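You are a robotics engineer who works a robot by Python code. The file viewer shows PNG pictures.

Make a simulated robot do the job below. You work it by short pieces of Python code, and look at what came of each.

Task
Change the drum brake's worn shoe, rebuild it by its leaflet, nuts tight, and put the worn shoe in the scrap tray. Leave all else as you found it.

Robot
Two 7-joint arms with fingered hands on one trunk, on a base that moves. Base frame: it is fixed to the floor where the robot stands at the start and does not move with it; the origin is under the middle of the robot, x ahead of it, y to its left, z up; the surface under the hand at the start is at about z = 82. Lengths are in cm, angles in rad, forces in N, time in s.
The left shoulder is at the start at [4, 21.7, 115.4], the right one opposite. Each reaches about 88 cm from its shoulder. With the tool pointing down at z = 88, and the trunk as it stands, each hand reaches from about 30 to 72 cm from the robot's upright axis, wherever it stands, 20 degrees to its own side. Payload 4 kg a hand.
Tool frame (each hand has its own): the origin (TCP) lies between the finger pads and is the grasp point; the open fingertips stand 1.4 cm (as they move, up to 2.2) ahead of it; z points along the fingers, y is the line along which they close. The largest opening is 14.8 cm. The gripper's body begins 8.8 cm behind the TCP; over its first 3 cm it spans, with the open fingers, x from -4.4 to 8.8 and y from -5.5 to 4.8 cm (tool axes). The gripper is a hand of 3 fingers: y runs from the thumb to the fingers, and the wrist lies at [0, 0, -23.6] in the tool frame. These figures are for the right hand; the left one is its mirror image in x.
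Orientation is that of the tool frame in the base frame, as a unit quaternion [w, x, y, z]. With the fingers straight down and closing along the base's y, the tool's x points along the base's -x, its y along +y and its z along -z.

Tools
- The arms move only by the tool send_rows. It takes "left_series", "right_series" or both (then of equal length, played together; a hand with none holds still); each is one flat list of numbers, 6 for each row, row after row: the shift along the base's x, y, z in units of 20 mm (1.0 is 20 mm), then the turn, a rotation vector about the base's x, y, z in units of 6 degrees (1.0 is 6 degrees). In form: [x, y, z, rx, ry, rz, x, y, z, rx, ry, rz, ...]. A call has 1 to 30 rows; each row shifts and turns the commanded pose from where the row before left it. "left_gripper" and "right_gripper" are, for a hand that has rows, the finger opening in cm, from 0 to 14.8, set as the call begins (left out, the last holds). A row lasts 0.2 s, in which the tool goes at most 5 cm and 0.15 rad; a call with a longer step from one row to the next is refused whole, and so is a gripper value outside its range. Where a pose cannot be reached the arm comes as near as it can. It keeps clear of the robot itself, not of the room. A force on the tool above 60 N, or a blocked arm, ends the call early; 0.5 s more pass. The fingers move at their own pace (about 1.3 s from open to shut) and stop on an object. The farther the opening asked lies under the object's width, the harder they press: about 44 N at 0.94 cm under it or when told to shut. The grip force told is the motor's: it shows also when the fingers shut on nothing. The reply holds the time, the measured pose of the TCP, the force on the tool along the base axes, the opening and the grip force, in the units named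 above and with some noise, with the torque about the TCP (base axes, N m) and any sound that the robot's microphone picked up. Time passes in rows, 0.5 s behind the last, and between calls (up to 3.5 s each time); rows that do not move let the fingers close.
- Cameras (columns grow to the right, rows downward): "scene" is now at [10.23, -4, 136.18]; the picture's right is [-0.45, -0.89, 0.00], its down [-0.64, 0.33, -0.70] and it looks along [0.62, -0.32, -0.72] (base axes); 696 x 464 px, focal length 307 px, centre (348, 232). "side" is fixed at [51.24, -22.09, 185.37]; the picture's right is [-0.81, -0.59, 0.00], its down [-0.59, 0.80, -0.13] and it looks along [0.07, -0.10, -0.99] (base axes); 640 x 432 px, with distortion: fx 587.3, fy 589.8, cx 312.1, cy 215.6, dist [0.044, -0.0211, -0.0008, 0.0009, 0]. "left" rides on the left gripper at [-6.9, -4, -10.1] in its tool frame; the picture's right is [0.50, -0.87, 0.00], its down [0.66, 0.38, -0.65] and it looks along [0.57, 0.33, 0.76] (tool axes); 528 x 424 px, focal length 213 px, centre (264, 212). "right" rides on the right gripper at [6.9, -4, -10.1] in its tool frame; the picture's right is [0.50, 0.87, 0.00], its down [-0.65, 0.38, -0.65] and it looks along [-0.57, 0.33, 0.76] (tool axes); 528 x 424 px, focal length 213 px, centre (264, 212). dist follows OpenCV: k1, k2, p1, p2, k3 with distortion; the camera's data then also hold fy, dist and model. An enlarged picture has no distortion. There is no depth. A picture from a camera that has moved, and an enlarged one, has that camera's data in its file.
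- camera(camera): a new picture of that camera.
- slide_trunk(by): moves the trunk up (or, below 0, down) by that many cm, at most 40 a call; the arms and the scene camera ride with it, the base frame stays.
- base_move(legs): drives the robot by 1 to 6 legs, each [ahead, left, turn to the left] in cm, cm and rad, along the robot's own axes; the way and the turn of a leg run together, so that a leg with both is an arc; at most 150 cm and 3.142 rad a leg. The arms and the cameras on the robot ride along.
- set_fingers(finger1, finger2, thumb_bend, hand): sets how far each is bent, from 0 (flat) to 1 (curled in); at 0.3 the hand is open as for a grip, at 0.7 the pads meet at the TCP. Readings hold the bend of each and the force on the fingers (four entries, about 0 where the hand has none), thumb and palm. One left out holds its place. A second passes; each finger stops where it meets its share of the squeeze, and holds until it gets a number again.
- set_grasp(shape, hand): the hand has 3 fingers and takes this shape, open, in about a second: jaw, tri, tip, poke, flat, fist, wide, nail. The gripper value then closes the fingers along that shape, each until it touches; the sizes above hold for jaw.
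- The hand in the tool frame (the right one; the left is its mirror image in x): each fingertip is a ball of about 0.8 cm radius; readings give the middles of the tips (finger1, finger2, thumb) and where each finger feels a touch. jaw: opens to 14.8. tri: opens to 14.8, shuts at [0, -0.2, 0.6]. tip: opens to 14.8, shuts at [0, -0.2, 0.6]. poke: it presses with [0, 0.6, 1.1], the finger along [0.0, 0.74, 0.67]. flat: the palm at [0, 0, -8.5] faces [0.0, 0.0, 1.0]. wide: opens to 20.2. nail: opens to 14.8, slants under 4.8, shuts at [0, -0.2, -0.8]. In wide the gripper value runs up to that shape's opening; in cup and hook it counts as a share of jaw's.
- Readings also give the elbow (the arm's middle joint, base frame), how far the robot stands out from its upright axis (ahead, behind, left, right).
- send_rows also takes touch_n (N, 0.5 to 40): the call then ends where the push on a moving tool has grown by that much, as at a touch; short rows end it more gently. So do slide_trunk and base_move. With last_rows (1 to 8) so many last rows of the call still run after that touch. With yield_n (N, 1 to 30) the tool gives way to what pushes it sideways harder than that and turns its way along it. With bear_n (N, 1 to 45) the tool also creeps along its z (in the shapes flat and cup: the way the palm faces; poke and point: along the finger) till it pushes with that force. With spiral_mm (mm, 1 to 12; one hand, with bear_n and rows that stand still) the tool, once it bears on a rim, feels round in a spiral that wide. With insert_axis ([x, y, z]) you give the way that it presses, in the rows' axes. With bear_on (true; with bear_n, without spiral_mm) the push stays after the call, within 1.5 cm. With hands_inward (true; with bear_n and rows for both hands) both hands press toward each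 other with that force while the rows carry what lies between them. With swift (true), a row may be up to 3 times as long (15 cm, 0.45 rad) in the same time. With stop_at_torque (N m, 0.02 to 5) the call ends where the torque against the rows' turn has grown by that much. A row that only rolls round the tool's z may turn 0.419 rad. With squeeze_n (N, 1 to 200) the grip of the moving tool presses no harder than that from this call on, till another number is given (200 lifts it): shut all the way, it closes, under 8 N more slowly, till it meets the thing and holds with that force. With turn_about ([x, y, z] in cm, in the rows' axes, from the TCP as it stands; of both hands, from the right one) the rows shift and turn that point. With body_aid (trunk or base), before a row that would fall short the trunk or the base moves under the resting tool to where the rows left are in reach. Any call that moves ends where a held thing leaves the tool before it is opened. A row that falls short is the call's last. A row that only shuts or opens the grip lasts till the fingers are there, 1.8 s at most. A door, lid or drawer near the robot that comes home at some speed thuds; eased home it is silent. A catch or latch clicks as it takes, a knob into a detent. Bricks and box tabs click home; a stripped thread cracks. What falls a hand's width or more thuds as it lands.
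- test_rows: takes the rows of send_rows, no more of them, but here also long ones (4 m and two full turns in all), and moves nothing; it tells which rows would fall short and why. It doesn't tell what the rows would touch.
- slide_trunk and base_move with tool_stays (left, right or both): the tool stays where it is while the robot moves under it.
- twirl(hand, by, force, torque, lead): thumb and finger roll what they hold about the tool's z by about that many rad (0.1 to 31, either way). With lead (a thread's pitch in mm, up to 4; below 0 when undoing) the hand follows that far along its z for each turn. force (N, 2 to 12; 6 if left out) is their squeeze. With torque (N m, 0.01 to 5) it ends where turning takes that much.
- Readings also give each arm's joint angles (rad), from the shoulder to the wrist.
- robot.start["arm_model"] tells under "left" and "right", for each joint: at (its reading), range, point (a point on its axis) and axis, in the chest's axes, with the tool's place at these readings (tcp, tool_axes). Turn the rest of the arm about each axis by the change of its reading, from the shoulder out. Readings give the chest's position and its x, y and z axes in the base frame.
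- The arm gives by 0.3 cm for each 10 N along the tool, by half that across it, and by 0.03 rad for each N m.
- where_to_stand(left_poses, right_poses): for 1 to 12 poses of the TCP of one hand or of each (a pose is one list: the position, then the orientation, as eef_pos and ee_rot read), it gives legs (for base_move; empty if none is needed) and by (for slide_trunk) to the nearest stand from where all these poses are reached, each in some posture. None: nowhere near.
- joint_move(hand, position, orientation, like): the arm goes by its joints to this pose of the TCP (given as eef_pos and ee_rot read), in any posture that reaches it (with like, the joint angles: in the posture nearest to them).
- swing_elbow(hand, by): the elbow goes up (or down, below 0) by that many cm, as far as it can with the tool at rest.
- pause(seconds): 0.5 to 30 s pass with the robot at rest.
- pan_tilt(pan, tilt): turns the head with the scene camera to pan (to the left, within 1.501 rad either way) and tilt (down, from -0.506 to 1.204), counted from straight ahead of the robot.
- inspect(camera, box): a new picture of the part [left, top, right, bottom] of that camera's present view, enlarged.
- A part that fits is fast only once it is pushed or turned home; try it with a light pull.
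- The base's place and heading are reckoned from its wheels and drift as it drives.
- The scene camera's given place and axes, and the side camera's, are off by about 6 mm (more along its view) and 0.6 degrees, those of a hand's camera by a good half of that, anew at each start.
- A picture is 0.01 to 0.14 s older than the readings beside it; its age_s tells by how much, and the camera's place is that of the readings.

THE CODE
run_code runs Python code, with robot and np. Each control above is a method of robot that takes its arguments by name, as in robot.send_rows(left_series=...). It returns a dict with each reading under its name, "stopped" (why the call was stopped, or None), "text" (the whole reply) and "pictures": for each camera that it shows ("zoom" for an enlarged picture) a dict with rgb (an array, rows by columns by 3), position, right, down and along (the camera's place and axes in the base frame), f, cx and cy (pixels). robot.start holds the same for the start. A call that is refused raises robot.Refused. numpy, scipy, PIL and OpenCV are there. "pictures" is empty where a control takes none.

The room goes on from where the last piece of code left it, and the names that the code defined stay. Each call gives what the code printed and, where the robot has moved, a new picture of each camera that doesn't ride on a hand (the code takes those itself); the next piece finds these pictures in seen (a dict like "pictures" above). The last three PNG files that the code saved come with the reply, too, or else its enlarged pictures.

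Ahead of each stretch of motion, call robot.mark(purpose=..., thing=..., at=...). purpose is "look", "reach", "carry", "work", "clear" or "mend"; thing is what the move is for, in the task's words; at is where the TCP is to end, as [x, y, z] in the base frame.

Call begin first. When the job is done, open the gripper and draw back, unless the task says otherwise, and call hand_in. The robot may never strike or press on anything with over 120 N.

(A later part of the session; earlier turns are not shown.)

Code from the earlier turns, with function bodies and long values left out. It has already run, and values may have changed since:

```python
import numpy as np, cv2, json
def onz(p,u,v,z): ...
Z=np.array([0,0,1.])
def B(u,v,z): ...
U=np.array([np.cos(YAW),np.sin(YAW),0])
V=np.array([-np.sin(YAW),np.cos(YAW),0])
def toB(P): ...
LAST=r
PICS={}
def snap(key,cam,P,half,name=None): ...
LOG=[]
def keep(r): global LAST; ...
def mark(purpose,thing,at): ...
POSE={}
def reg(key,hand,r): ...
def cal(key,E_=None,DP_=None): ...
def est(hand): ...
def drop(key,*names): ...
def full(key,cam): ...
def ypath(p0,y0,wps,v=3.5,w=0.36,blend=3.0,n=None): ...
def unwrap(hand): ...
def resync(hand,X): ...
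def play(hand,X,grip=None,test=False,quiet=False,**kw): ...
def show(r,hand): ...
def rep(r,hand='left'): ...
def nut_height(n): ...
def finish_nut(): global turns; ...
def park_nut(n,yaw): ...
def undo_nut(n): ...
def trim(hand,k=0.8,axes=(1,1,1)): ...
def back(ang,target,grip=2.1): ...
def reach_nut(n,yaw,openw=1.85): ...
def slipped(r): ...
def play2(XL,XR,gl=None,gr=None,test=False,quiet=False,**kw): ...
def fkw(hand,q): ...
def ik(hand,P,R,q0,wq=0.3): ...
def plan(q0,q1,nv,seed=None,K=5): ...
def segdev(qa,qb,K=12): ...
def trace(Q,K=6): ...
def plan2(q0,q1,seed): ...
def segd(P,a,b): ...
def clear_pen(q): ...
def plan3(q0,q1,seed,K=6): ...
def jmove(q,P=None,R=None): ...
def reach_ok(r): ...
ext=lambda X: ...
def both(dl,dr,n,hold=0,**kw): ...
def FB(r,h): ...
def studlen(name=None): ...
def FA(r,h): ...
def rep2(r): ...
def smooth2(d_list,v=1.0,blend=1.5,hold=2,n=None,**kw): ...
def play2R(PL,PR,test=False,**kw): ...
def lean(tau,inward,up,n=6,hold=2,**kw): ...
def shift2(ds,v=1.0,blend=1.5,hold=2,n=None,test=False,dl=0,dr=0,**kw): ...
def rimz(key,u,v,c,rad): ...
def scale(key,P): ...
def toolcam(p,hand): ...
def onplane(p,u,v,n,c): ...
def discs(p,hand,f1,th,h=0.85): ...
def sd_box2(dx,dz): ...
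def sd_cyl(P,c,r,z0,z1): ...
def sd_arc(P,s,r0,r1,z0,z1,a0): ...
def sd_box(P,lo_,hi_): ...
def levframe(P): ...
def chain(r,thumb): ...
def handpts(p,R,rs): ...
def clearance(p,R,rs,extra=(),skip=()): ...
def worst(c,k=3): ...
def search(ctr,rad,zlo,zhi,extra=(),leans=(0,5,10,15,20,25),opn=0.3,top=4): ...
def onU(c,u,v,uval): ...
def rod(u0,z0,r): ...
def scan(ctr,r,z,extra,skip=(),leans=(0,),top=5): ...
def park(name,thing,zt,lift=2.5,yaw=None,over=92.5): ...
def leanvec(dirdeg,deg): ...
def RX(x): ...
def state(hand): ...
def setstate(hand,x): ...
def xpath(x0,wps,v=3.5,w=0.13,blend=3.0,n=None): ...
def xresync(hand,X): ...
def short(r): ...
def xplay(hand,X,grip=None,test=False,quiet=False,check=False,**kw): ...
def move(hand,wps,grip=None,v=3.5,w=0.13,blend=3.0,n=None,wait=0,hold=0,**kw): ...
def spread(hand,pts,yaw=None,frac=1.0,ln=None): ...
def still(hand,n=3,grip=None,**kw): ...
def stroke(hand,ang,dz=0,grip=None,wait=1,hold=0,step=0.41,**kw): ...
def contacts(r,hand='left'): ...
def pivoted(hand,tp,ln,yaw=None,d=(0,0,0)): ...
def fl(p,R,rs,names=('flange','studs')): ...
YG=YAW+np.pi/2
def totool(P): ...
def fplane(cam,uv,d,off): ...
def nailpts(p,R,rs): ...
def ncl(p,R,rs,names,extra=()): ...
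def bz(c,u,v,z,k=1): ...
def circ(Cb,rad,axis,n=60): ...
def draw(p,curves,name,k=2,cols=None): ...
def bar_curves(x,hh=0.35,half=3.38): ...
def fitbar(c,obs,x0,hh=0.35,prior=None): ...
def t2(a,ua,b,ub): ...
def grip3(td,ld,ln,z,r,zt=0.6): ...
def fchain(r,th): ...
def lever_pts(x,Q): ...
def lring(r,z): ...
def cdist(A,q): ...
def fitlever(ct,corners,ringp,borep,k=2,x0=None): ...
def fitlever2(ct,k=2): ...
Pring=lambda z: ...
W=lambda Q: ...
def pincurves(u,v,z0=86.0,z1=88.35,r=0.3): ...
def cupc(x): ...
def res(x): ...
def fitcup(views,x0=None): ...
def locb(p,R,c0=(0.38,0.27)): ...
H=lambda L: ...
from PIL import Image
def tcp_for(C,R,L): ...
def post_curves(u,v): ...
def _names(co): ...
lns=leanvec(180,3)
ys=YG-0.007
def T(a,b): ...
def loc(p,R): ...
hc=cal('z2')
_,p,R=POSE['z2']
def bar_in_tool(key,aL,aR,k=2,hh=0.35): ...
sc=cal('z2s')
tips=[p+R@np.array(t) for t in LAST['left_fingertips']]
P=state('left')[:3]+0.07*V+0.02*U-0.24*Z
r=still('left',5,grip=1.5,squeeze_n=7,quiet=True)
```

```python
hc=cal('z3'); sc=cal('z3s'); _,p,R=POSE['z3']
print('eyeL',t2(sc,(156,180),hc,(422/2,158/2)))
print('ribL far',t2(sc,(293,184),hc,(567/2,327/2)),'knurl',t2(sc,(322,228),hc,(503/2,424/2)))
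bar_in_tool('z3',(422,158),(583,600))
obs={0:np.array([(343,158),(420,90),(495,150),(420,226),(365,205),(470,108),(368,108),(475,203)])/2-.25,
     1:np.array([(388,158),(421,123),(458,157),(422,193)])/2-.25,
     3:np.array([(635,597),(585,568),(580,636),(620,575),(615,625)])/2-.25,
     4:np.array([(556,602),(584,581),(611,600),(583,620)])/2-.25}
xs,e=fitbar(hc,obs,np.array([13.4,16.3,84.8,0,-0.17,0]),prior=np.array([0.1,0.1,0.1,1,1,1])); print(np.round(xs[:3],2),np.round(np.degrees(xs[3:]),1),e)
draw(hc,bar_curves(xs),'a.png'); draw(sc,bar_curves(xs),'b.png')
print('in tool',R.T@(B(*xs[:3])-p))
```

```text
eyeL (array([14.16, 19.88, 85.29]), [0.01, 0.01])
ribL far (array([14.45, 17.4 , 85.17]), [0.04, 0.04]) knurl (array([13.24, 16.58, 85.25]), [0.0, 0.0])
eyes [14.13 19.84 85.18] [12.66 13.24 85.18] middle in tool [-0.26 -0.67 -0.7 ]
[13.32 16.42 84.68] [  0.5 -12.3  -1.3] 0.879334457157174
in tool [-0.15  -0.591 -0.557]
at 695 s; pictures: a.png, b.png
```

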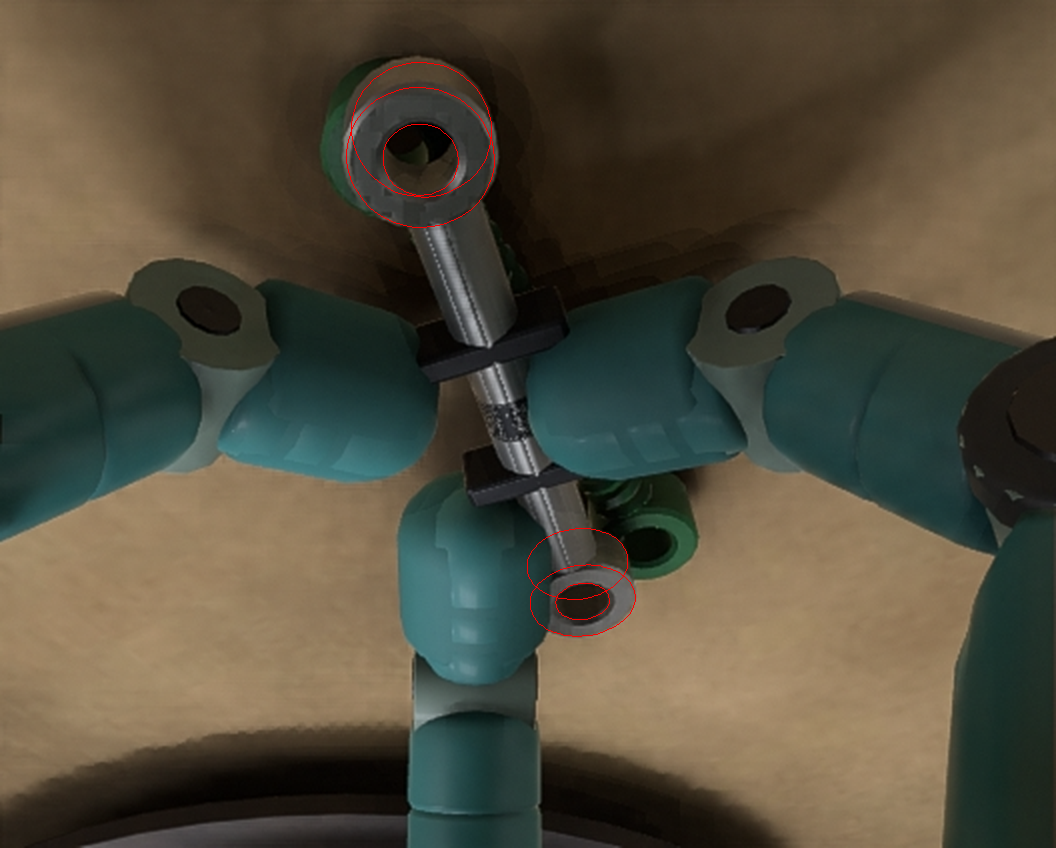

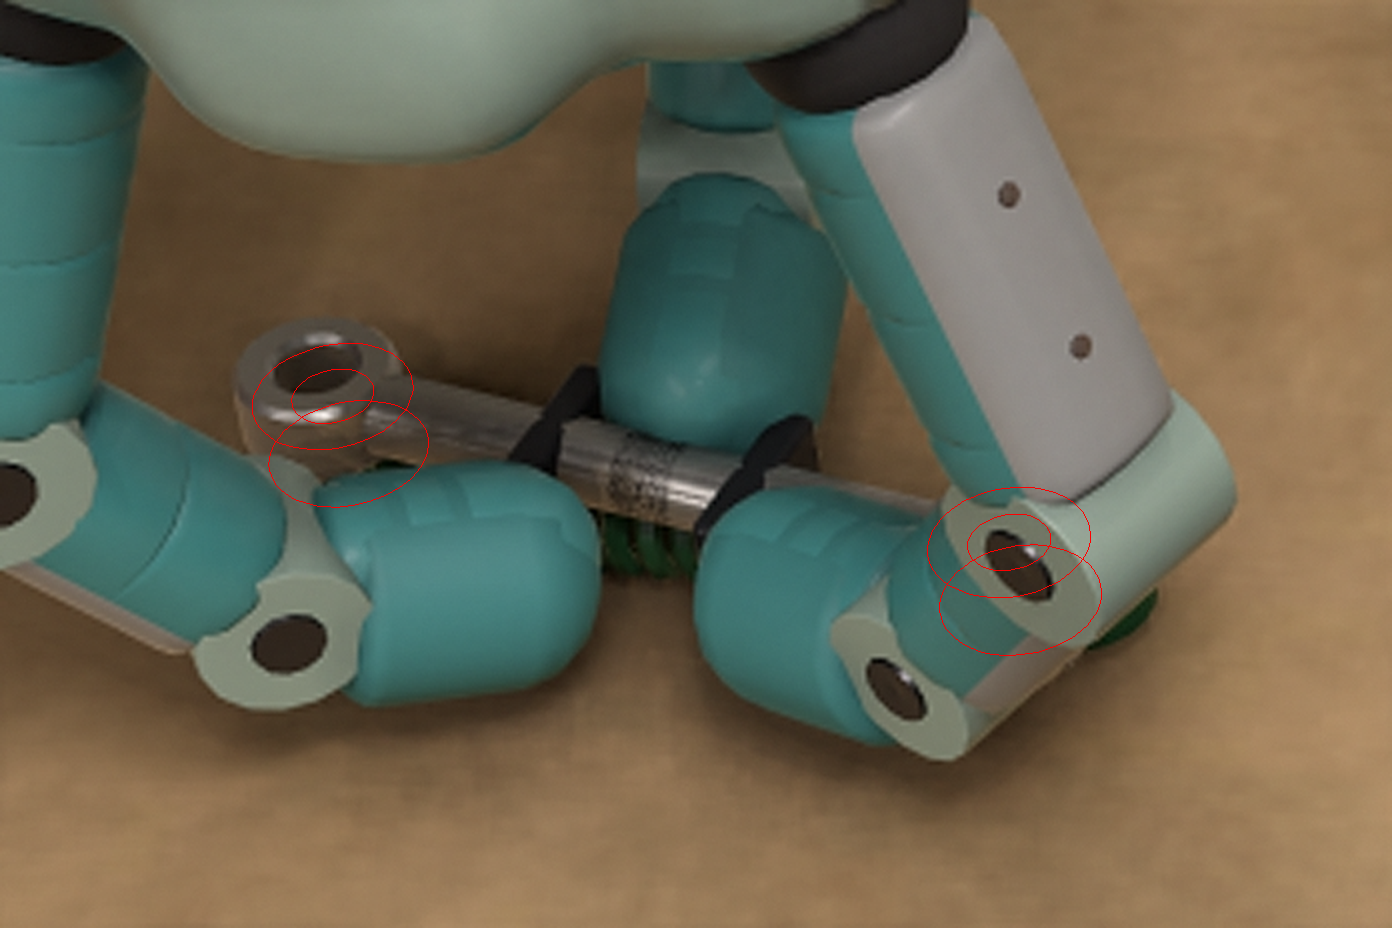

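```python
seen_=set()
for r_ in LOG:
    for hnd in ('left','right'):
        if hnd+'_bend' in r_ and hnd+'_fingertips' in r_:
            sh_=r_.get(hnd+'_shape'); b_=tuple(r_[hnd+'_bend'])
            if sh_!='nail' and max(b_)>0.55 and (hnd,sh_,b_) not in seen_:
                seen_.add((hnd,sh_,b_)); t_=np.array(r_[hnd+'_fingertips'])
                print(r_['time_s'],hnd,sh_,b_,'r',np.round(np.hypot(t_[:,0],t_[:,1]),2),'z',t_[:,2],'w',r_[hnd+'_grip_width'],'ff',[r_[hnd+'_finger forces'][i] for i in (0,1,4)])
```

```text
.7 left tip (0.68, 0.67, 0.66) r [1.38 1.23 1.29] z [0.6  0.63 0.49] w 1.2 ff [9.4, 10.4, 8.8]
23.8 left tip (0.65, 0.64, 0.64) r [1.88 1.86 1.87] z [0.63 0.57 0.54] w 2.14 ff [0.0, 0.0, 0.0]
28.1 left tip (0.7, 0.7, 0.68) r [0.89 0.93 0.87] z [0.48 0.47 0.24] w 0.89 ff [8.7, 6.7, 8.5]
36.7 left tip (0.68, 0.67, 0.67) r [1.21 1.32 1.28] z [0.62 0.51 0.61] w 1.1 ff [9.2, 8.8, 8.4]
40.9 left tip (0.64, 0.64, 0.65) r [1.89 1.86 1.91] z [0.6  0.59 0.6 ] w 2.07 ff [0.0, 0.1, 1.0]
45.2 left tip (0.67, 0.67, 0.67) r [1.3  1.31 1.16] z [0.61 0.62 0.62] w 1.01 ff [7.1, 7.3, 7.4]
55.5 left tip (0.67, 0.67, 0.68) r [1.28 1.4  1.16] z [0.63 0.49 0.62] w 1.06 ff [7.5, 7.7, 7.7]
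57.4 left tip (0.64, 0.65, 0.65) r [1.81 1.8  1.74] z [0.56 0.45 0.57] w 2.14 ff [0.1, 0.0, 0.1]
67.6 left tip (0.68, 0.67, 0.68) r [1.31 1.4  1.36] z [0.41 0.58 0.61] w 0.98 ff [8.8, 8.7, 12.0]
77.2 left tip (0.68, 0.68, 0.66) r [1.3  1.21 1.36] z [0.61 0.67 0.53] w 1.33 ff [9.5, 8.1, 7.4]
81.3 left tip (0.64, 0.65, 0.64) r [1.84 1.81 1.79] z [0.58 0.63 0.63] w 2.12 ff [0.2, 0.0, 0.0]
89.8 left tip (0.65, 0.65, 0.64) r [1.84 1.83 1.86] z [0.67 0.62 0.6 ] w 2.13 ff [0.0, 0.0, 0.0]
94.2 left tip (0.7, 0.71, 0.68) r [1.   0.83 0.85] z [0.4 0.3 0.3] w 1.1 ff [8.7, 5.7, 7.2]
109.5 left tip (0.65, 0.66, 0.65) r [1.66 1.71 1.63] z [0.46 0.5  0.61] w 1.94 ff [0.0, 0.1, 0.0]
128.6 left tip (0.7, 0.7, 0.69) r [0.87 0.93 0.77] z [0.39 0.42 0.37] w 0.85 ff [9.5, 9.0, 10.4]
155.2 left tip (0.67, 0.68, 0.67) r [1.35 1.18 1.31] z [0.64 0.52 0.65] w 1.11 ff [10.6, 10.6, 11.3]
164.8 left tip (0.65, 0.65, 0.65) r [1.66 1.51 1.7 ] z [0.64 0.48 0.59] w 1.94 ff [0.0, 0.0, 0.0]
236.8 left fingers (0.35, 0.35, 1.0) r [7.27 7.28 2.54] z [ 0.66  0.59 -3.42] w 5.98 ff [0.0, 0.0, 0.1]
241.0 left fingers (0.36, 0.36, 1.0) r [7.18 7.16 2.52] z [ 0.57  0.66 -4.43] w 6.67 ff [3.9, 3.8, 0.0]
243.0 left fingers (0.37, 0.36, 1.0) r [6.96 7.11 2.52] z [ 0.64  0.56 -4.43] w 6.71 ff [7.3, 7.3, 0.0]
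247.8 left fingers (0.32, 0.31, 1.0) r [7.93 8.07 2.82] z [ 0.28  0.36 -3.85] w 6.43 ff [2.7, 2.9, 0.1]
250.1 left fingers (0.33, 0.32, 1.0) r [7.69 7.9  2.82] z [ 0.41  0.33 -3.85] w 6.46 ff [9.3, 8.5, 0.0]
252.2 left fingers (0.34, 0.33, 1.0) r [7.54 7.75 2.82] z [ 0.43  0.37 -3.85] w 6.49 ff [12.6, 11.4, 0.0]
254.1 left fingers (0.34, 0.32, 1.0) r [7.53 7.75 2.82] z [ 0.5   0.33 -3.85] w 6.5 ff [11.9, 11.9, 0.1]
258.6 left fingers (0.31, 0.3, 1.0) r [7.99 8.35 2.82] z [ 0.23  0.23 -3.85] w 6.53 ff [3.2, 3.0, 0.1]
261.3 left fingers (0.35, 0.34, 1.0) r [7.45 7.62 2.82] z [ 0.4   0.41 -3.85] w 6.56 ff [20.2, 17.2, 0.0]
263.0 left fingers (0.36, 0.34, 1.0) r [7.34 7.57 2.82] z [ 0.53  0.41 -3.85] w 6.57 ff [22.1, 19.6, 0.0]
264.9 left fingers (0.35, 0.33, 1.0) r [7.34 7.61 2.82] z [ 0.59  0.44 -3.85] w 6.62 ff [20.5, 18.9, 0.0]
266.8 left fingers (0.37, 0.35, 1.0) r [7.16 7.54 2.76] z [ 0.41  0.36 -3.99] w 6.81 ff [22.5, 24.3, 0.1]
269.6 left fingers (0.33, 0.31, 1.0) r [7.71 8.25 2.87] z [ 0.32  0.22 -3.86] w 6.14 ff [0.0, 0.9, 0.1]
311.2 left tip (0.63, 0.63, 0.62) r [2.19 2.24 2.1 ] z [0.61 0.58 0.62] w 2.91 ff [0.1, 0.0, 0.0]
316.1 left tip (0.72, 0.69, 0.66) r [0.54 1.   1.29] z [0.23 0.5  0.41] w 1.26 ff [3.3, 5.7, 5.5]
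317.7 left tip (0.71, 0.7, 0.67) r [0.67 0.82 1.22] z [0.35 0.47 0.48] w 0.95 ff [0.0, 0.0, 2.3]
318.4 left tip (0.71, 0.71, 0.67) r [0.67 0.76 1.22] z [0.35 0.45 0.48] w 0.94 ff [0.1, 0.0, 3.2]
321.2 left tip (0.62, 0.62, 0.63) r [2.16 2.22 2.13] z [0.58 0.59 0.61] w 2.74 ff [0.1, 0.0, 0.0]
322.6 left fingers (0.62, 0.62, 0.69) r [2.16 2.31 1.15] z [0.58 0.53 0.59] w 1.43 ff [0.5, 1.1, 4.9]
324.6 left fingers (0.62, 0.61, 0.69) r [2.23 2.43 0.87] z [0.66 0.68 0.5 ] w 1.41 ff [1.3, 2.2, 4.1]
333.2 left tip (0.62, 0.62, 0.62) r [2.2  2.23 2.27] z [0.59 0.62 0.53] w 2.83 ff [0.0, 0.1, 0.0]
336.8 left fingers (0.62, 0.62, 0.67) r [2.2  2.23 1.36] z [0.59 0.62 0.61] w 1.68 ff [0.1, 0.0, 0.1]
341.2 left fingers (0.62, 0.62, 0.68) r [2.2  2.27 1.25] z [0.59 0.58 0.55] w 1.52 ff [0.0, 0.5, 3.1]
344.1 left fingers (0.63, 0.62, 0.75) r [2.1  2.23 0.01] z [0.67 0.67 0.12] w 0.66 ff [0.4, 0.3, 0.1]
344.9 left fingers (0.63, 0.62, 0.68) r [2.1  2.23 1.17] z [0.67 0.67 0.54] w 1.34 ff [0.3, 0.3, 0.0]
347.8 left fingers (0.62, 0.62, 0.7) r [2.27 2.26 0.78] z [0.72 0.7  0.56] w 1.24 ff [2.4, 2.7, 8.1]
354.1 left fingers (0.63, 0.62, 0.73) r [2.15 2.23 0.2 ] z [0.73 0.74 0.17] w 0.81 ff [0.4, 0.7, 0.0]
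415.4 left tip (0.68, 0.68, 0.65) r [1.48 1.36 1.46] z [0.41 0.46 0.56] w 1.91 ff [8.3, 8.9, 8.2]
416.2 left tip (0.68, 0.69, 0.65) r [1.35 1.21 1.36] z [0.39 0.4  0.39] w 1.91 ff [27.1, 25.6, 25.8]
421.8 left tip (0.67, 0.68, 0.65) r [1.5  1.3  1.43] z [0.37 0.48 0.41] w 1.82 ff [8.2, 7.4, 7.0]
425.2 left tip (0.64, 0.64, 0.63) r [1.96 1.9  2.07] z [0.6  0.65 0.64] w 2.44 ff [0.0, 0.1, 0.0]
432.1 left fingers (0.64, 0.64, 0.56) r [1.96 1.83 3.34] z [0.6  0.66 0.58] w 3.19 ff [0.0, 0.0, 0.0]
435.0 left fingers (0.64, 0.64, 0.55) r [1.79 1.83 3.58] z [0.67 0.66 0.69] w 3.29 ff [2.1, 0.1, 0.0]
437.2 left fingers (0.65, 0.65, 0.55) r [1.46 1.58 3.48] z [0.63 0.8  0.62] w 3.01 ff [2.3, 1.8, 0.0]
446.0 left fingers (0.67, 0.65, 0.55) r [1.33 1.63 3.48] z [0.69 0.83 0.62] w 2.54 ff [1.7, 3.1, 0.0]
447.3 left fingers (0.63, 0.63, 0.55) r [1.99 2.04 3.48] z [0.6  0.71 0.62] w 3.33 ff [0.0, 0.0, 0.1]
455.3 left fingers (0.67, 0.68, 0.55) r [1.22 1.09 3.39] z [0.72 0.8  0.56] w 2.68 ff [7.9, 9.5, 0.0]
457.2 left fingers (0.67, 0.67, 0.55) r [1.19 1.21 3.39] z [0.87 0.78 0.56] w 2.78 ff [7.5, 8.0, 0.1]
466.8 left tip (0.63, 0.63, 0.63) r [2.06 2.16 2.15] z [0.55 0.55 0.59] w 2.44 ff [0.1, 0.0, 0.1]
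475.3 right jaw (0.65, 0.65, 0.65) r [1.8  1.76 1.84] z [0.63 0.58 0.59] w 1.93 ff [0.0, 0.1, 0.0]
478.9 right jaw (0.65, 0.64, 0.65) r [1.8  1.82 1.84] z [0.63 0.62 0.59] w 1.9 ff [0.0, 0.0, 0.0]
480.4 right jaw (0.71, 0.71, 0.67) r [0.56 0.57 1.17] z [0.48 0.44 0.33] w 0.64 ff [0.1, 0.3, 40.8]
495.4 right jaw (0.66, 0.66, 0.66) r [1.5  1.51 1.51] z [0.68 0.54 0.61] w 1.38 ff [0.1, 0.1, 2.6]
501.0 right jaw (0.66, 0.66, 0.67) r [1.5  1.51 1.51] z [0.68 0.54 0.61] w 1.28 ff [0.0, 0.0, 0.1]
505.6 left tip (0.71, 0.71, 0.65) r [0.5  0.58 1.49] z [0.51 0.4  0.4 ] w 0.93 ff [0.0, 0.0, 40.9]
526.5 left fingers (0.69, 0.65, 0.55) r [0.9  1.57 3.66] z [0.78 0.77 0.62] w 2.53 ff [4.3, 7.5, 0.0]
529.2 left fingers (0.7, 0.66, 0.55) r [0.77 1.22 3.66] z [0.53 0.75 0.62] w 2.57 ff [0.0, 0.0, 0.1]
530.0 left fingers (0.65, 0.64, 0.55) r [1.57 1.84 3.66] z [0.54 0.66 0.62] w 3.11 ff [0.0, 0.1, 0.1]
534.9 left fingers (0.68, 0.68, 0.55) r [1.04 1.24 3.66] z [0.75 0.75 0.62] w 2.44 ff [7.7, 9.1, 0.0]
536.7 left fingers (0.69, 0.67, 0.55) r [1.04 1.21 3.66] z [0.75 0.77 0.62] w 2.36 ff [7.3, 7.2, 0.0]
546.7 left fingers (0.66, 0.66, 0.55) r [1.34 1.4  3.66] z [0.69 0.66 0.62] w 2.77 ff [0.2, 0.3, 0.0]
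554.9 left fingers (0.66, 0.65, 0.55) r [1.51 1.43 3.66] z [0.82 0.78 0.62] w 2.97 ff [2.6, 2.4, 0.1]
565.4 left fingers (0.64, 0.63, 0.55) r [1.95 1.94 3.66] z [0.57 0.7  0.62] w 3.35 ff [0.0, 0.0, 0.0]
575.6 left tip (0.7, 0.71, 0.7) r [1.03 0.6  0.74] z [0.49 0.51 0.61] w 0.03 ff [7.5, 0.0, 0.1]
578.9 left tip (0.71, 0.77, 0.87) r [1.52 1.22 0.06] z [ 0.61 -0.15  0.43] w 0.0 ff [0.0, 0.1, 0.1]
615.3 left tip (0.66, 0.67, 0.66) r [1.54 1.35 1.31] z [0.58 0.63 0.5 ] w 1.43 ff [4.9, 4.4, 4.3]
616.9 left tip (0.66, 0.67, 0.67) r [1.54 1.35 1.34] z [0.58 0.63 0.63] w 1.3 ff [4.8, 4.0, 3.5]
628.2 left tip (0.65, 0.67, 0.65) r [1.71 1.45 1.41] z [0.48 0.45 0.32] w 2.07 ff [1.4, 0.4, 1.2]
631.2 left tip (0.66, 0.68, 0.65) r [1.58 1.36 1.41] z [0.51 0.44 0.32] w 1.85 ff [4.0, 3.8, 2.9]
635.3 left tip (0.66, 0.68, 0.66) r [1.58 1.25 1.29] z [0.51 0.44 0.43] w 1.8 ff [4.7, 4.4, 5.6]
640.0 left tip (0.64, 0.66, 0.64) r [1.98 1.63 1.61] z [0.43 0.57 0.41] w 2.58 ff [2.1, 0.2, 6.9]
643.8 left tip (0.7, 0.7, 0.7) r [0.72 0.7  0.65] z [0.61 0.72 0.51] w 0.0 ff [0.0, 0.1, 0.0]
660.6 left tip (0.63, 0.63, 0.64) r [2.06 2.08 2.1 ] z [0.6  0.56 0.59] w 2.44 ff [0.0, 0.1, 0.1]
at 695 s; pictures: none, as the robot has not moved
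```

```python
ys2=ys-np.radians(12.0); lns2=leanvec(180-12,0.0)
Rs2=RX(np.r_[0,0,0,ys2,lns2])
Cs=B(13.40,16.5,84.85)
SL2=np.array([0,-0.22,0.6])
Pg=Cs-Rs2@SL2; print(toB(Pg))
P=state('left')[:3]
mark('mend','strut',Pg)
r=move('left',[(P+1.4*Z,ys,lns),(Pg+1.75*Z,ys2,lns2)],grip=3.0,v=[0.6,0.7],w=0.08,blend=0.5,wait=3,touch_n=4,quiet=True)
contacts(r)
r=keep(robot.set_fingers(finger1=0.615,finger2=0.615,thumb_bend=0.652,hand='left'))
contacts(r); print(toB(est('left')[0]), r['left_fingertips'])
snap('z4','left',B(13.3,16.4,85.2),110); reg('z4','left',r)
snap('z4s','scene',B(13,16.3,85),26)
Image.fromarray(PICS['z4']['rgb']).resize((1056,848)).save('a.png')
Image.fromarray(PICS['z4s']['rgb']).save('b.png')
```

```text
[13.185 16.547 85.45 ]
t 698.4 tcp [13.272 16.348 87.4  ] mF [0.4, 0.2, 0.0] ff [0.0, 0.0, 0.0, 0.1, 0.0, 0.1] bend [0.67, 0.67, 0.55] w 2.9 
   tip [12.587 18.626 88.217] 
   tip [11.734 14.677 88.164] 
   tip [15.473 15.919 88.33 ] 
t 699.8 tcp [13.298 16.337 87.41 ] mF [0.1, 0.17, 0.12] ff [0.1, 0.0, 0.1, 0.1, 0.0, 0.0] bend [0.7, 0.71, 0.65] w 0.57 
   tip [12.794 17.789 87.757] 
   tip [12.333 15.189 87.942] 
   tip [14.087 16.268 87.93 ] 
[13.262 16.378 87.453] [[-1.32, 0.79, -0.34], [1.32, 0.72, -0.52], [-0.09, -0.78, -0.53]]
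at 700 s; pictures: scene, side, a.png, b.png
```

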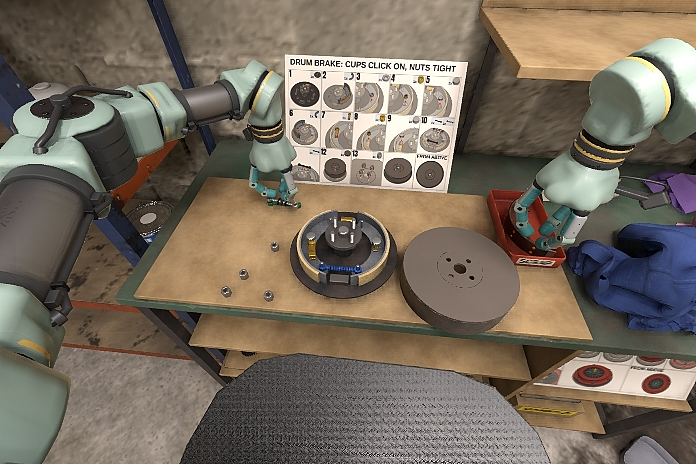

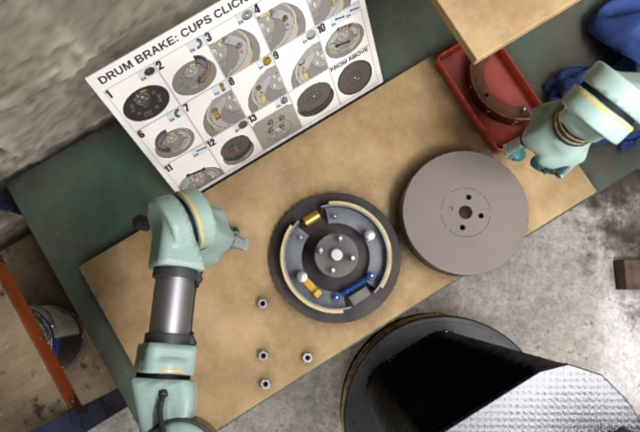

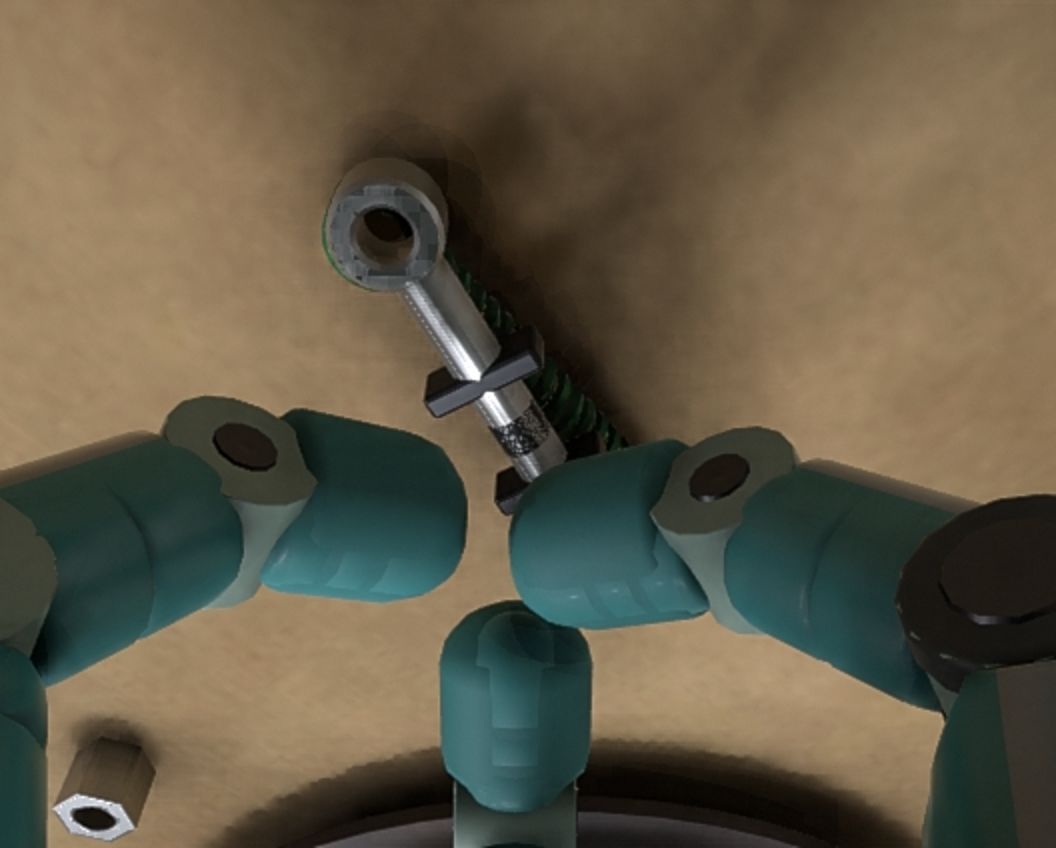

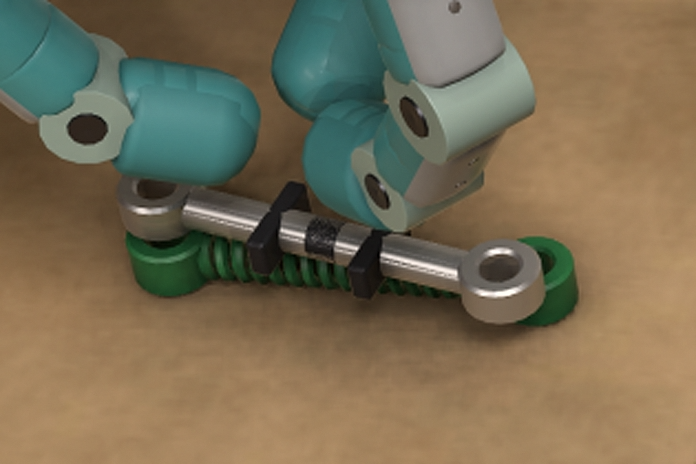

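```python
r_=robot.camera(camera='left'); print([k for k in r_.keys()]); print(r_['text'][:600])
snap('z5','left',B(13.3,16.4,85.2),110); reg('z5','left',LAST)
Image.fromarray(PICS['z5']['rgb']).resize((1056,848)).save('a.png'); print(LAST['text'])
```

```text
['stopped', 'text', 'taken', 'pictures']
taken
time_s: 699.8
left_eef_pos: [69.88, -18.79, 87.41]
left_ee_rot: [-0.004, -0.471, 0.882, 0.005]
left_force: [-0.4, 0.6, -0.1]
left_mean force: [0.1, 0.17, 0.12]
left_wrist_torque: [0.02, 0.0, 0.0]
left_grip_width: 0.57
left_gripper_force: 0.1
left_shape: fingers
left_bend: [0.7, 0.71, 0.65]
left_finger forces: [0.1, 0.0, 0.1, 0.1, 0.0, 0.0]
left_fingertips: [[-1.32, 0.79, -0.34], [1.32, 0.72, -0.52], [-0.09, -0.78, -0.53]]
left_joint angles: [1.587, 0.475, -1.758, 1.073, -1.988, 1.71, -0.126]
left_elbow: [52.14, 2.74, 115.33]
right_eef_pos: [37.13, -58.54, 96.95]
right_ee_rot: [-0.001, -0.114, 0.993, -0.002]
right_force: [0.3, -0.2, -0.2]
right_mean force: [0.07, 0.02, -0.16]
right_wrist_torque: [-0.01, 0.02, -0.01]
right_grip_width: 1.28
right_gripper_force: 0.2
right_shape: jaw
right_bend: [0.66, 0.66, 0.67]
right_finger forces: [0.0, 0.1, 0.0, 0.0, 0.1, 0.0]
right_fingertips: [[1.31, 0.73, 0.68], [-1.26, 0.83, 0.54], [-0.03, -1.51, 0.61]]
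right_joint angles: [1.707, 0.88, -1.585, 1.857, -2.131, 2.004, 1.26]
right_elbow: [12.06, -71.31, 118.66]
trunk travel left (down, up): [-32.3, 18.2]
robot x, y, heading: [3.11, -15.69, -0.402]
stands out: [70.2, 27.6, 43.0, 54.6]
chest position: [3.87, -15.81, 115.18]
chest axes: [[0.922, -0.3872, -0.0051], [0.3872, 0.922, 0.0004], [0.0045, -0.0024, 1.0]]
head pan, tilt: [0.12, 0.848]
at 700 s; pictures: a.png
```

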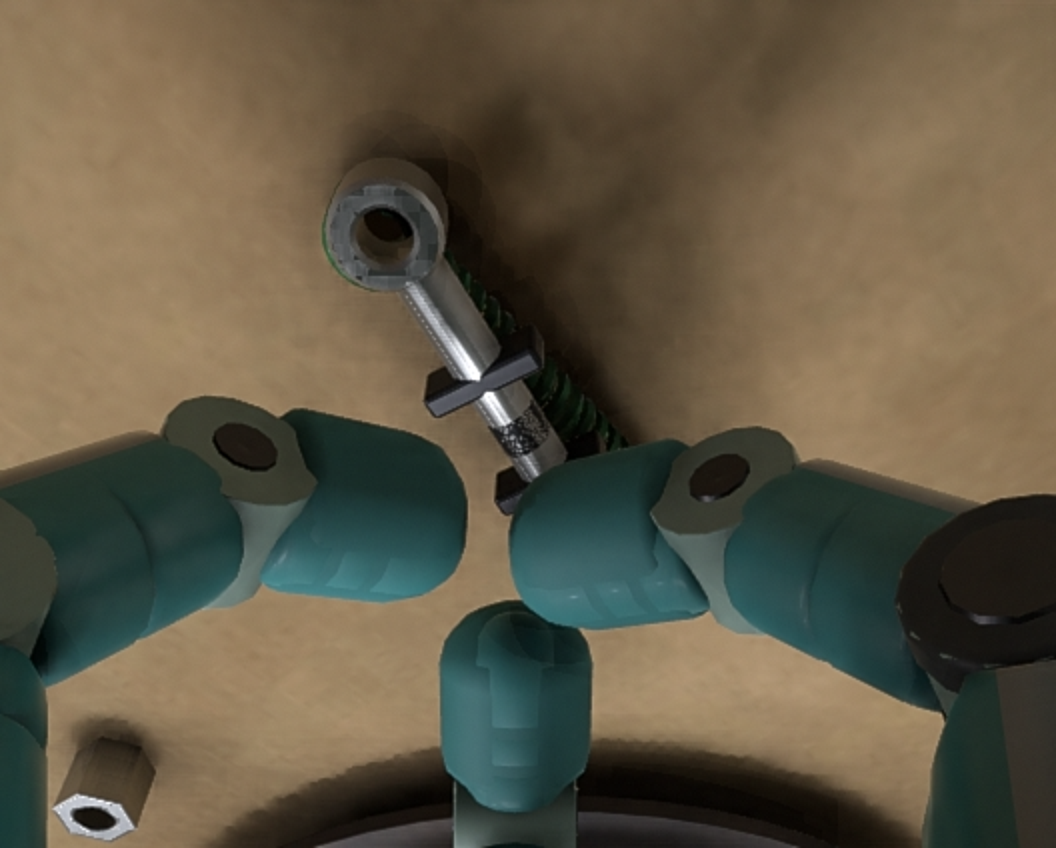

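```python
r=keep(robot.set_fingers(finger1=0.570,finger2=0.570,thumb_bend=0.605,hand='left'))
contacts(r); t_=np.array(r['left_fingertips']); print(toB(est('left')[0]), t_, np.hypot(t_[:,0],t_[:,1]))
snap('z6','left',B(13.3,16.4,85.2),110); reg('z6','left',r)
snap('z6s','scene',B(13,16.3,85),26)
Image.fromarray(PICS['z6']['rgb']).resize((1056,848)).save('a.png')
Image.fromarray(PICS['z6s']['rgb']).resize((1392,928),Image.LANCZOS).save('b.png')
```

```text
t 701.3 tcp [13.298 16.337 87.41 ] mF [0.09, 0.19, -0.19] ff [0.0, 0.0, 0.1, 0.0, 0.0, 0.0] bend [0.6, 0.6, 0.59] w 2.53 
   tip [12.372 18.895 87.222] 
   tip [11.469 14.262 87.153] 
   tip [15.042 15.968 87.648] 
[13.262 16.378 87.453] [[-2.32  1.42  0.2 ]
 [ 2.4   1.37  0.28]
 [ 0.01 -1.78 -0.26]] [2.72  2.763 1.78 ]
at 701 s; pictures: scene, side, a.png, b.png
```

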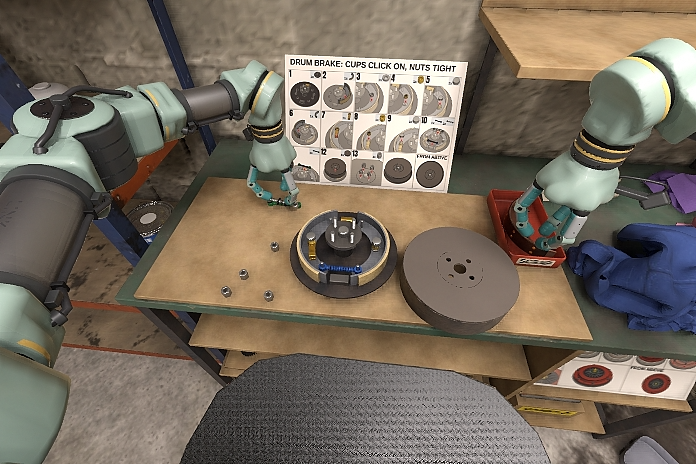

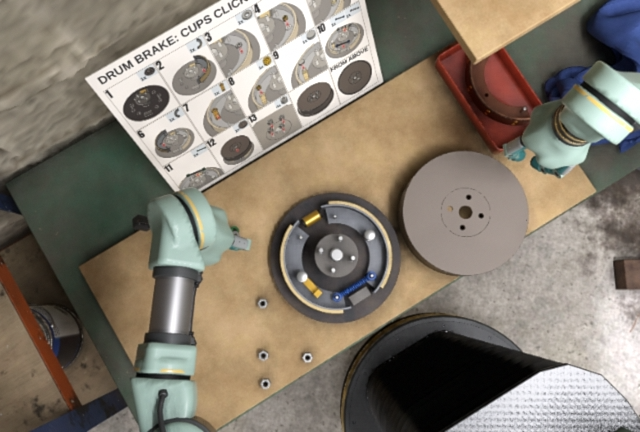

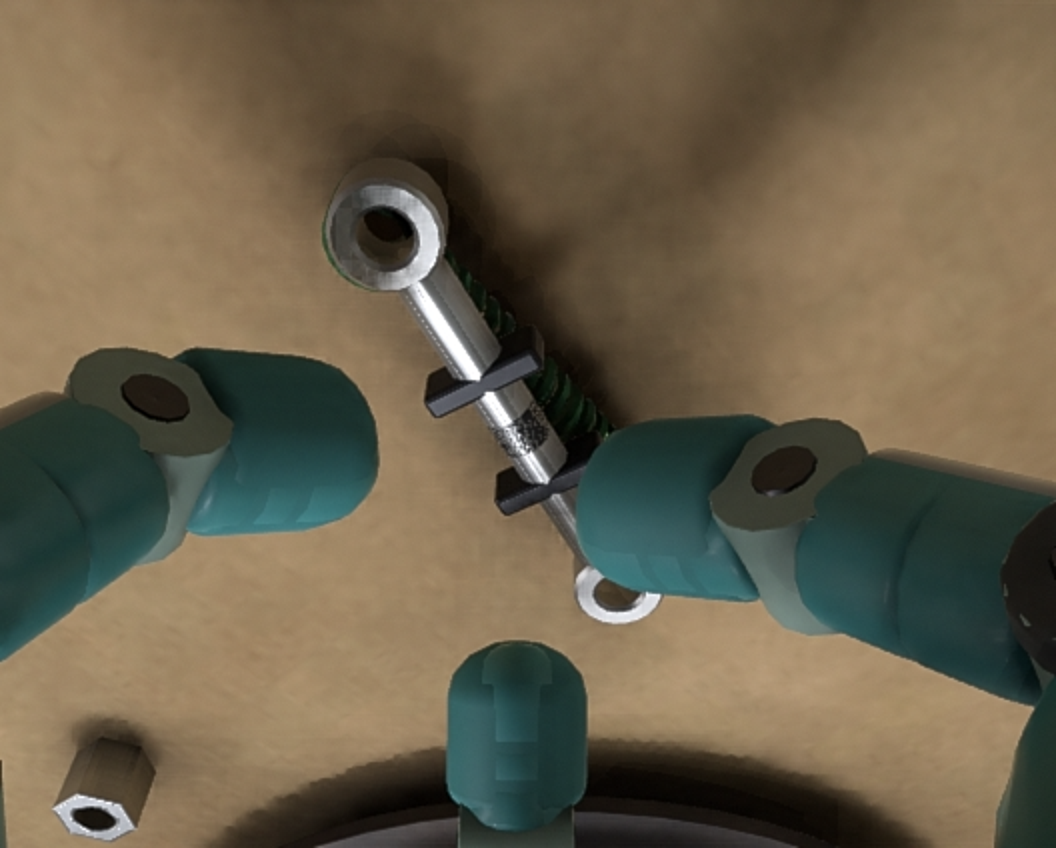

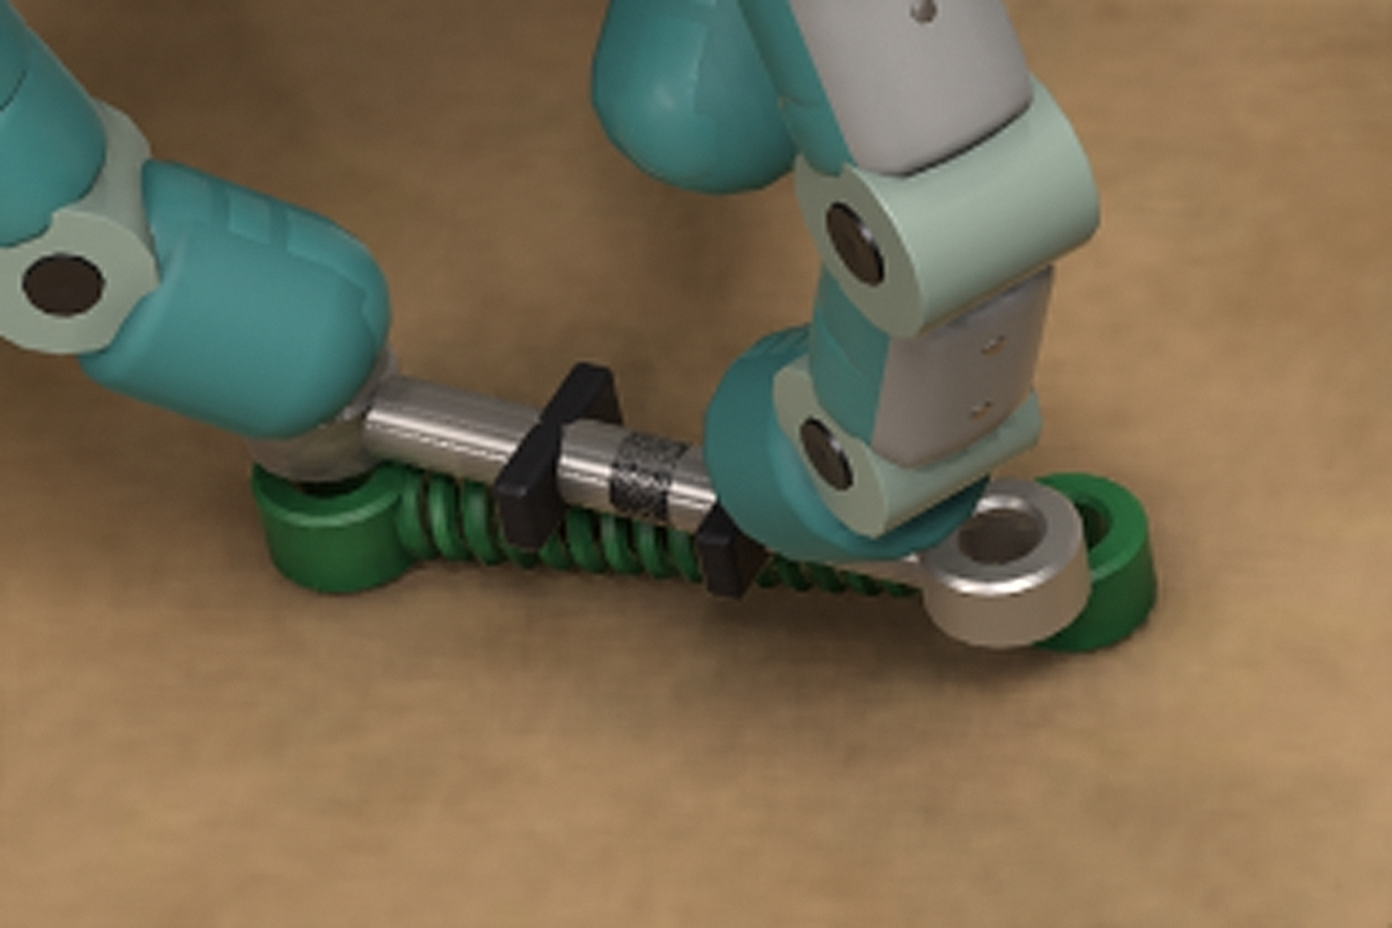

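```python
hc=cal('z6'); sc=cal('z6s'); s4=cal('z4s'); _,p,R=POSE['z6']
def q2(a): return (a[0]/2-.25,a[1]/2-.25)
eR=t2(sc,q2((1000,534)),hc,q2((617,594))); eL=t2(s4,(155,190),hc,q2((386,237))); print(eL,eR,np.linalg.norm(eL[0]-eR[0]))
print('ribL near',t2(sc,q2((513,489)),hc,q2((432,408))),'ribL far',t2(sc,q2((592,365)),hc,q2((541,358))),'ribR near',t2(s4,(361,268),hc,q2((502,507))))
snap('z6d','side',B(13,16.3,84.5),53); Image.fromarray(PICS['z6d']['rgb']).save('c.png')
```

```text
(array([14.02, 19.83, 85.19]), [0.05, 0.05]) (array([12.57, 13.19, 85.24]), [0.01, 0.01]) 6.796660944905224
ribL near (array([12.75, 17.66, 85.22]), [0.01, 0.01]) ribL far (array([14.41, 17.31, 85.26]), [0.05, 0.05]) ribR near (array([12.32, 15.68, 85.2 ]), [0.03, 0.03])
at 701 s; pictures: c.png
```

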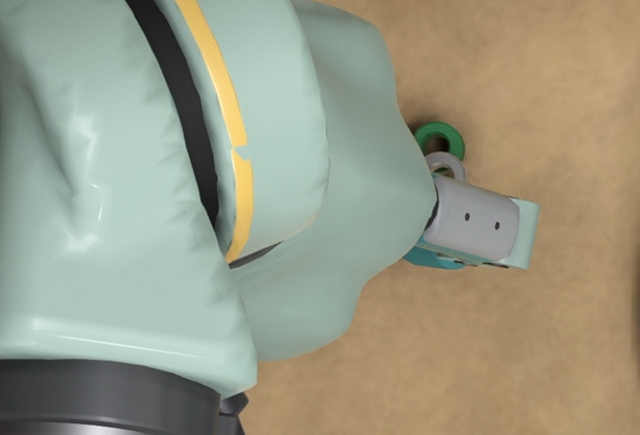

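```python
lns2=leanvec(-12.3,11.5); ys2=YG-np.radians(12.3)
Rs2=RX(np.r_[0,0,0,ys2,lns2])
Cs=B(13.32,16.5,84.86); SL2=np.array([0,-0.12,-0.2])
Pg=Cs-Rs2@SL2; print(toB(Pg),[np.round(toB(Pg+Rs2@np.array(t)),2) for t in ([-1.9,1.1,-0.03],[1.9,1.1,-0.03],[0,-1.05,-0.5])])
mark('reach','strut',Pg)
trim('left',0.6)
r=move('left',[(Pg+1.2*Z,ys2,lns2),(Pg+0.45*Z,ys2,lns2)],v=[0.6,0.4],w=0.07,blend=0.4,touch_n=3,quiet=True)
contacts(r); p,R=est('left'); print(toB(p),'strut in tool',R.T@(Cs-p))
snap('z7','left',B(13.3,16.4,85.2),110); reg('z7','left',r)
Image.fromarray(PICS['z7']['rgb']).resize((1056,848)).save('a.png')
```

```text
[13.166 16.534 84.688] [array([12.52, 18.62, 84.94]), array([11.71, 14.91, 84.94]), array([14.27, 16.29, 84.97])]
t 703.9 tcp [13.153 16.559 85.26 ] mF [0.7, -0.5, 1.5] ff [0.0, 0.0, 0.1, 0.0, 1.2, 0.1] bend [0.56, 0.56, 0.6] w 3.73 
   tip [12.04  19.771 85.12 ] 
   tip [10.771 14.029 85.064] 
   tip [15.618 16.052 84.073] touch [15.601 15.853 83.187] dir [-0.017 -0.199 -0.885] below 77
[13.2   16.519 85.248] strut in tool [-0.004 -0.2    0.354]
at 704 s; pictures: scene, side, a.png
```

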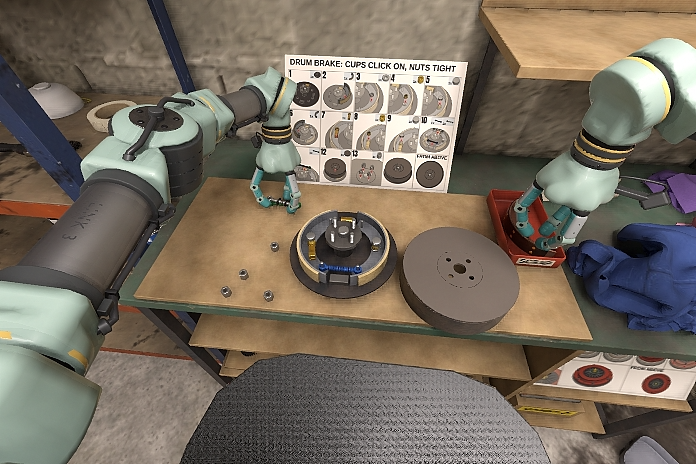

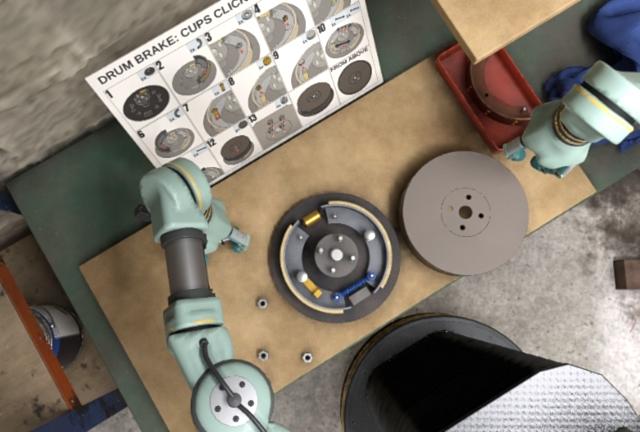

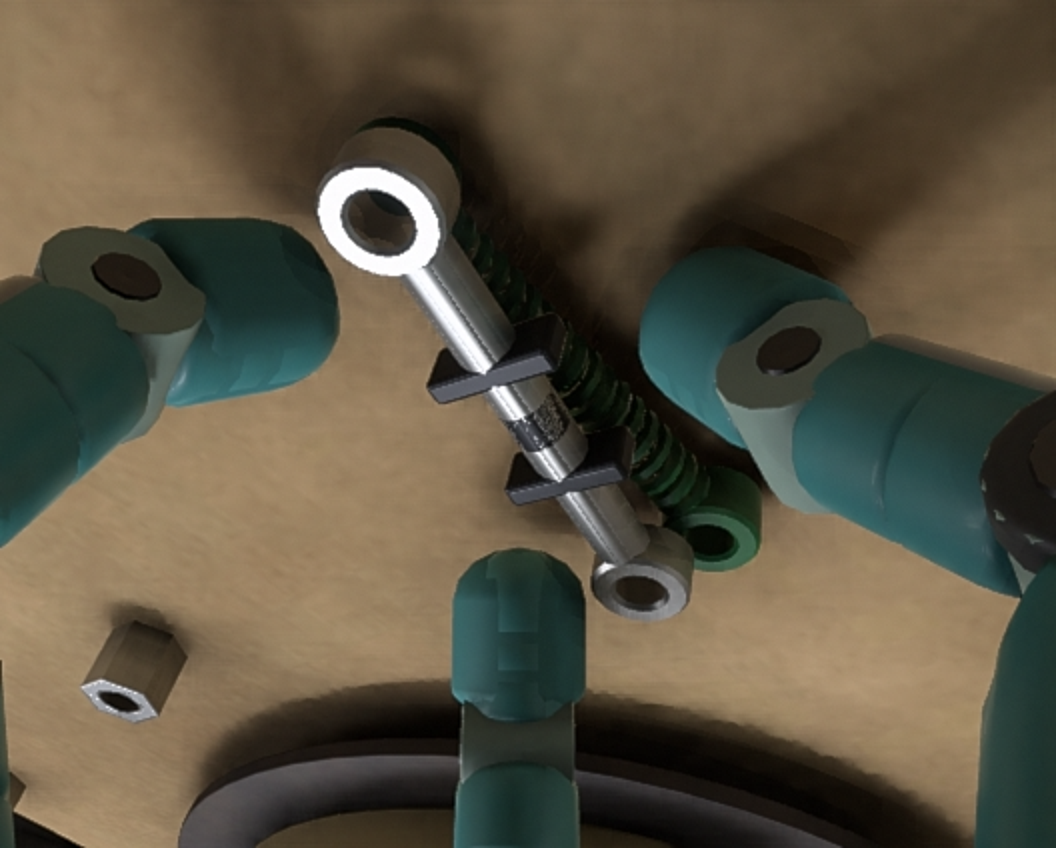

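```python
lns2=leanvec(0,0.0); Rs2=RX(np.r_[0,0,0,ys2,lns2])
SL2=np.array([0,-0.12,0.66]); Pg=Cs-Rs2@SL2; print(toB(Pg))
r=move('left',[(Pg+0.0*Z,ys2,lns2)],v=0.4,w=0.07,touch_n=4,quiet=True)
contacts(r); p,R=est('left'); print(toB(p),'strut in tool',R.T@(Cs-p)); print(r['left_fingertips'])
snap('z8','left',B(13.3,16.4,85.2),110); reg('z8','left',r)
snap('z8s','scene',B(13,16.3,85),26)
Image.fromarray(PICS['z8']['rgb']).resize((1056,848)).save('a.png')
Image.fromarray(PICS['z8s']['rgb']).save('b.png')
```

```text
[13.203 16.526 85.52 ]
t 706.1 tcp [13.13  16.431 85.67 ] mF [0.2, -0.2, -0.2] ff [0.0, 0.0, 0.0, 0.0, 0.0, 0.0] bend [0.56, 0.56, 0.6] w 3.73 
   tip [12.081 19.631 85.189] 
   tip [10.817 13.888 85.123] 
   tip [15.774 15.883 84.999] 
[13.155 16.47  85.656] strut in tool [-0.061 -0.167  0.793]
[[-2.92, 1.67, 0.51], [2.96, 1.74, 0.57], [0.0, -2.71, 0.63]]
at 706 s; pictures: scene, side, a.png, b.png
```

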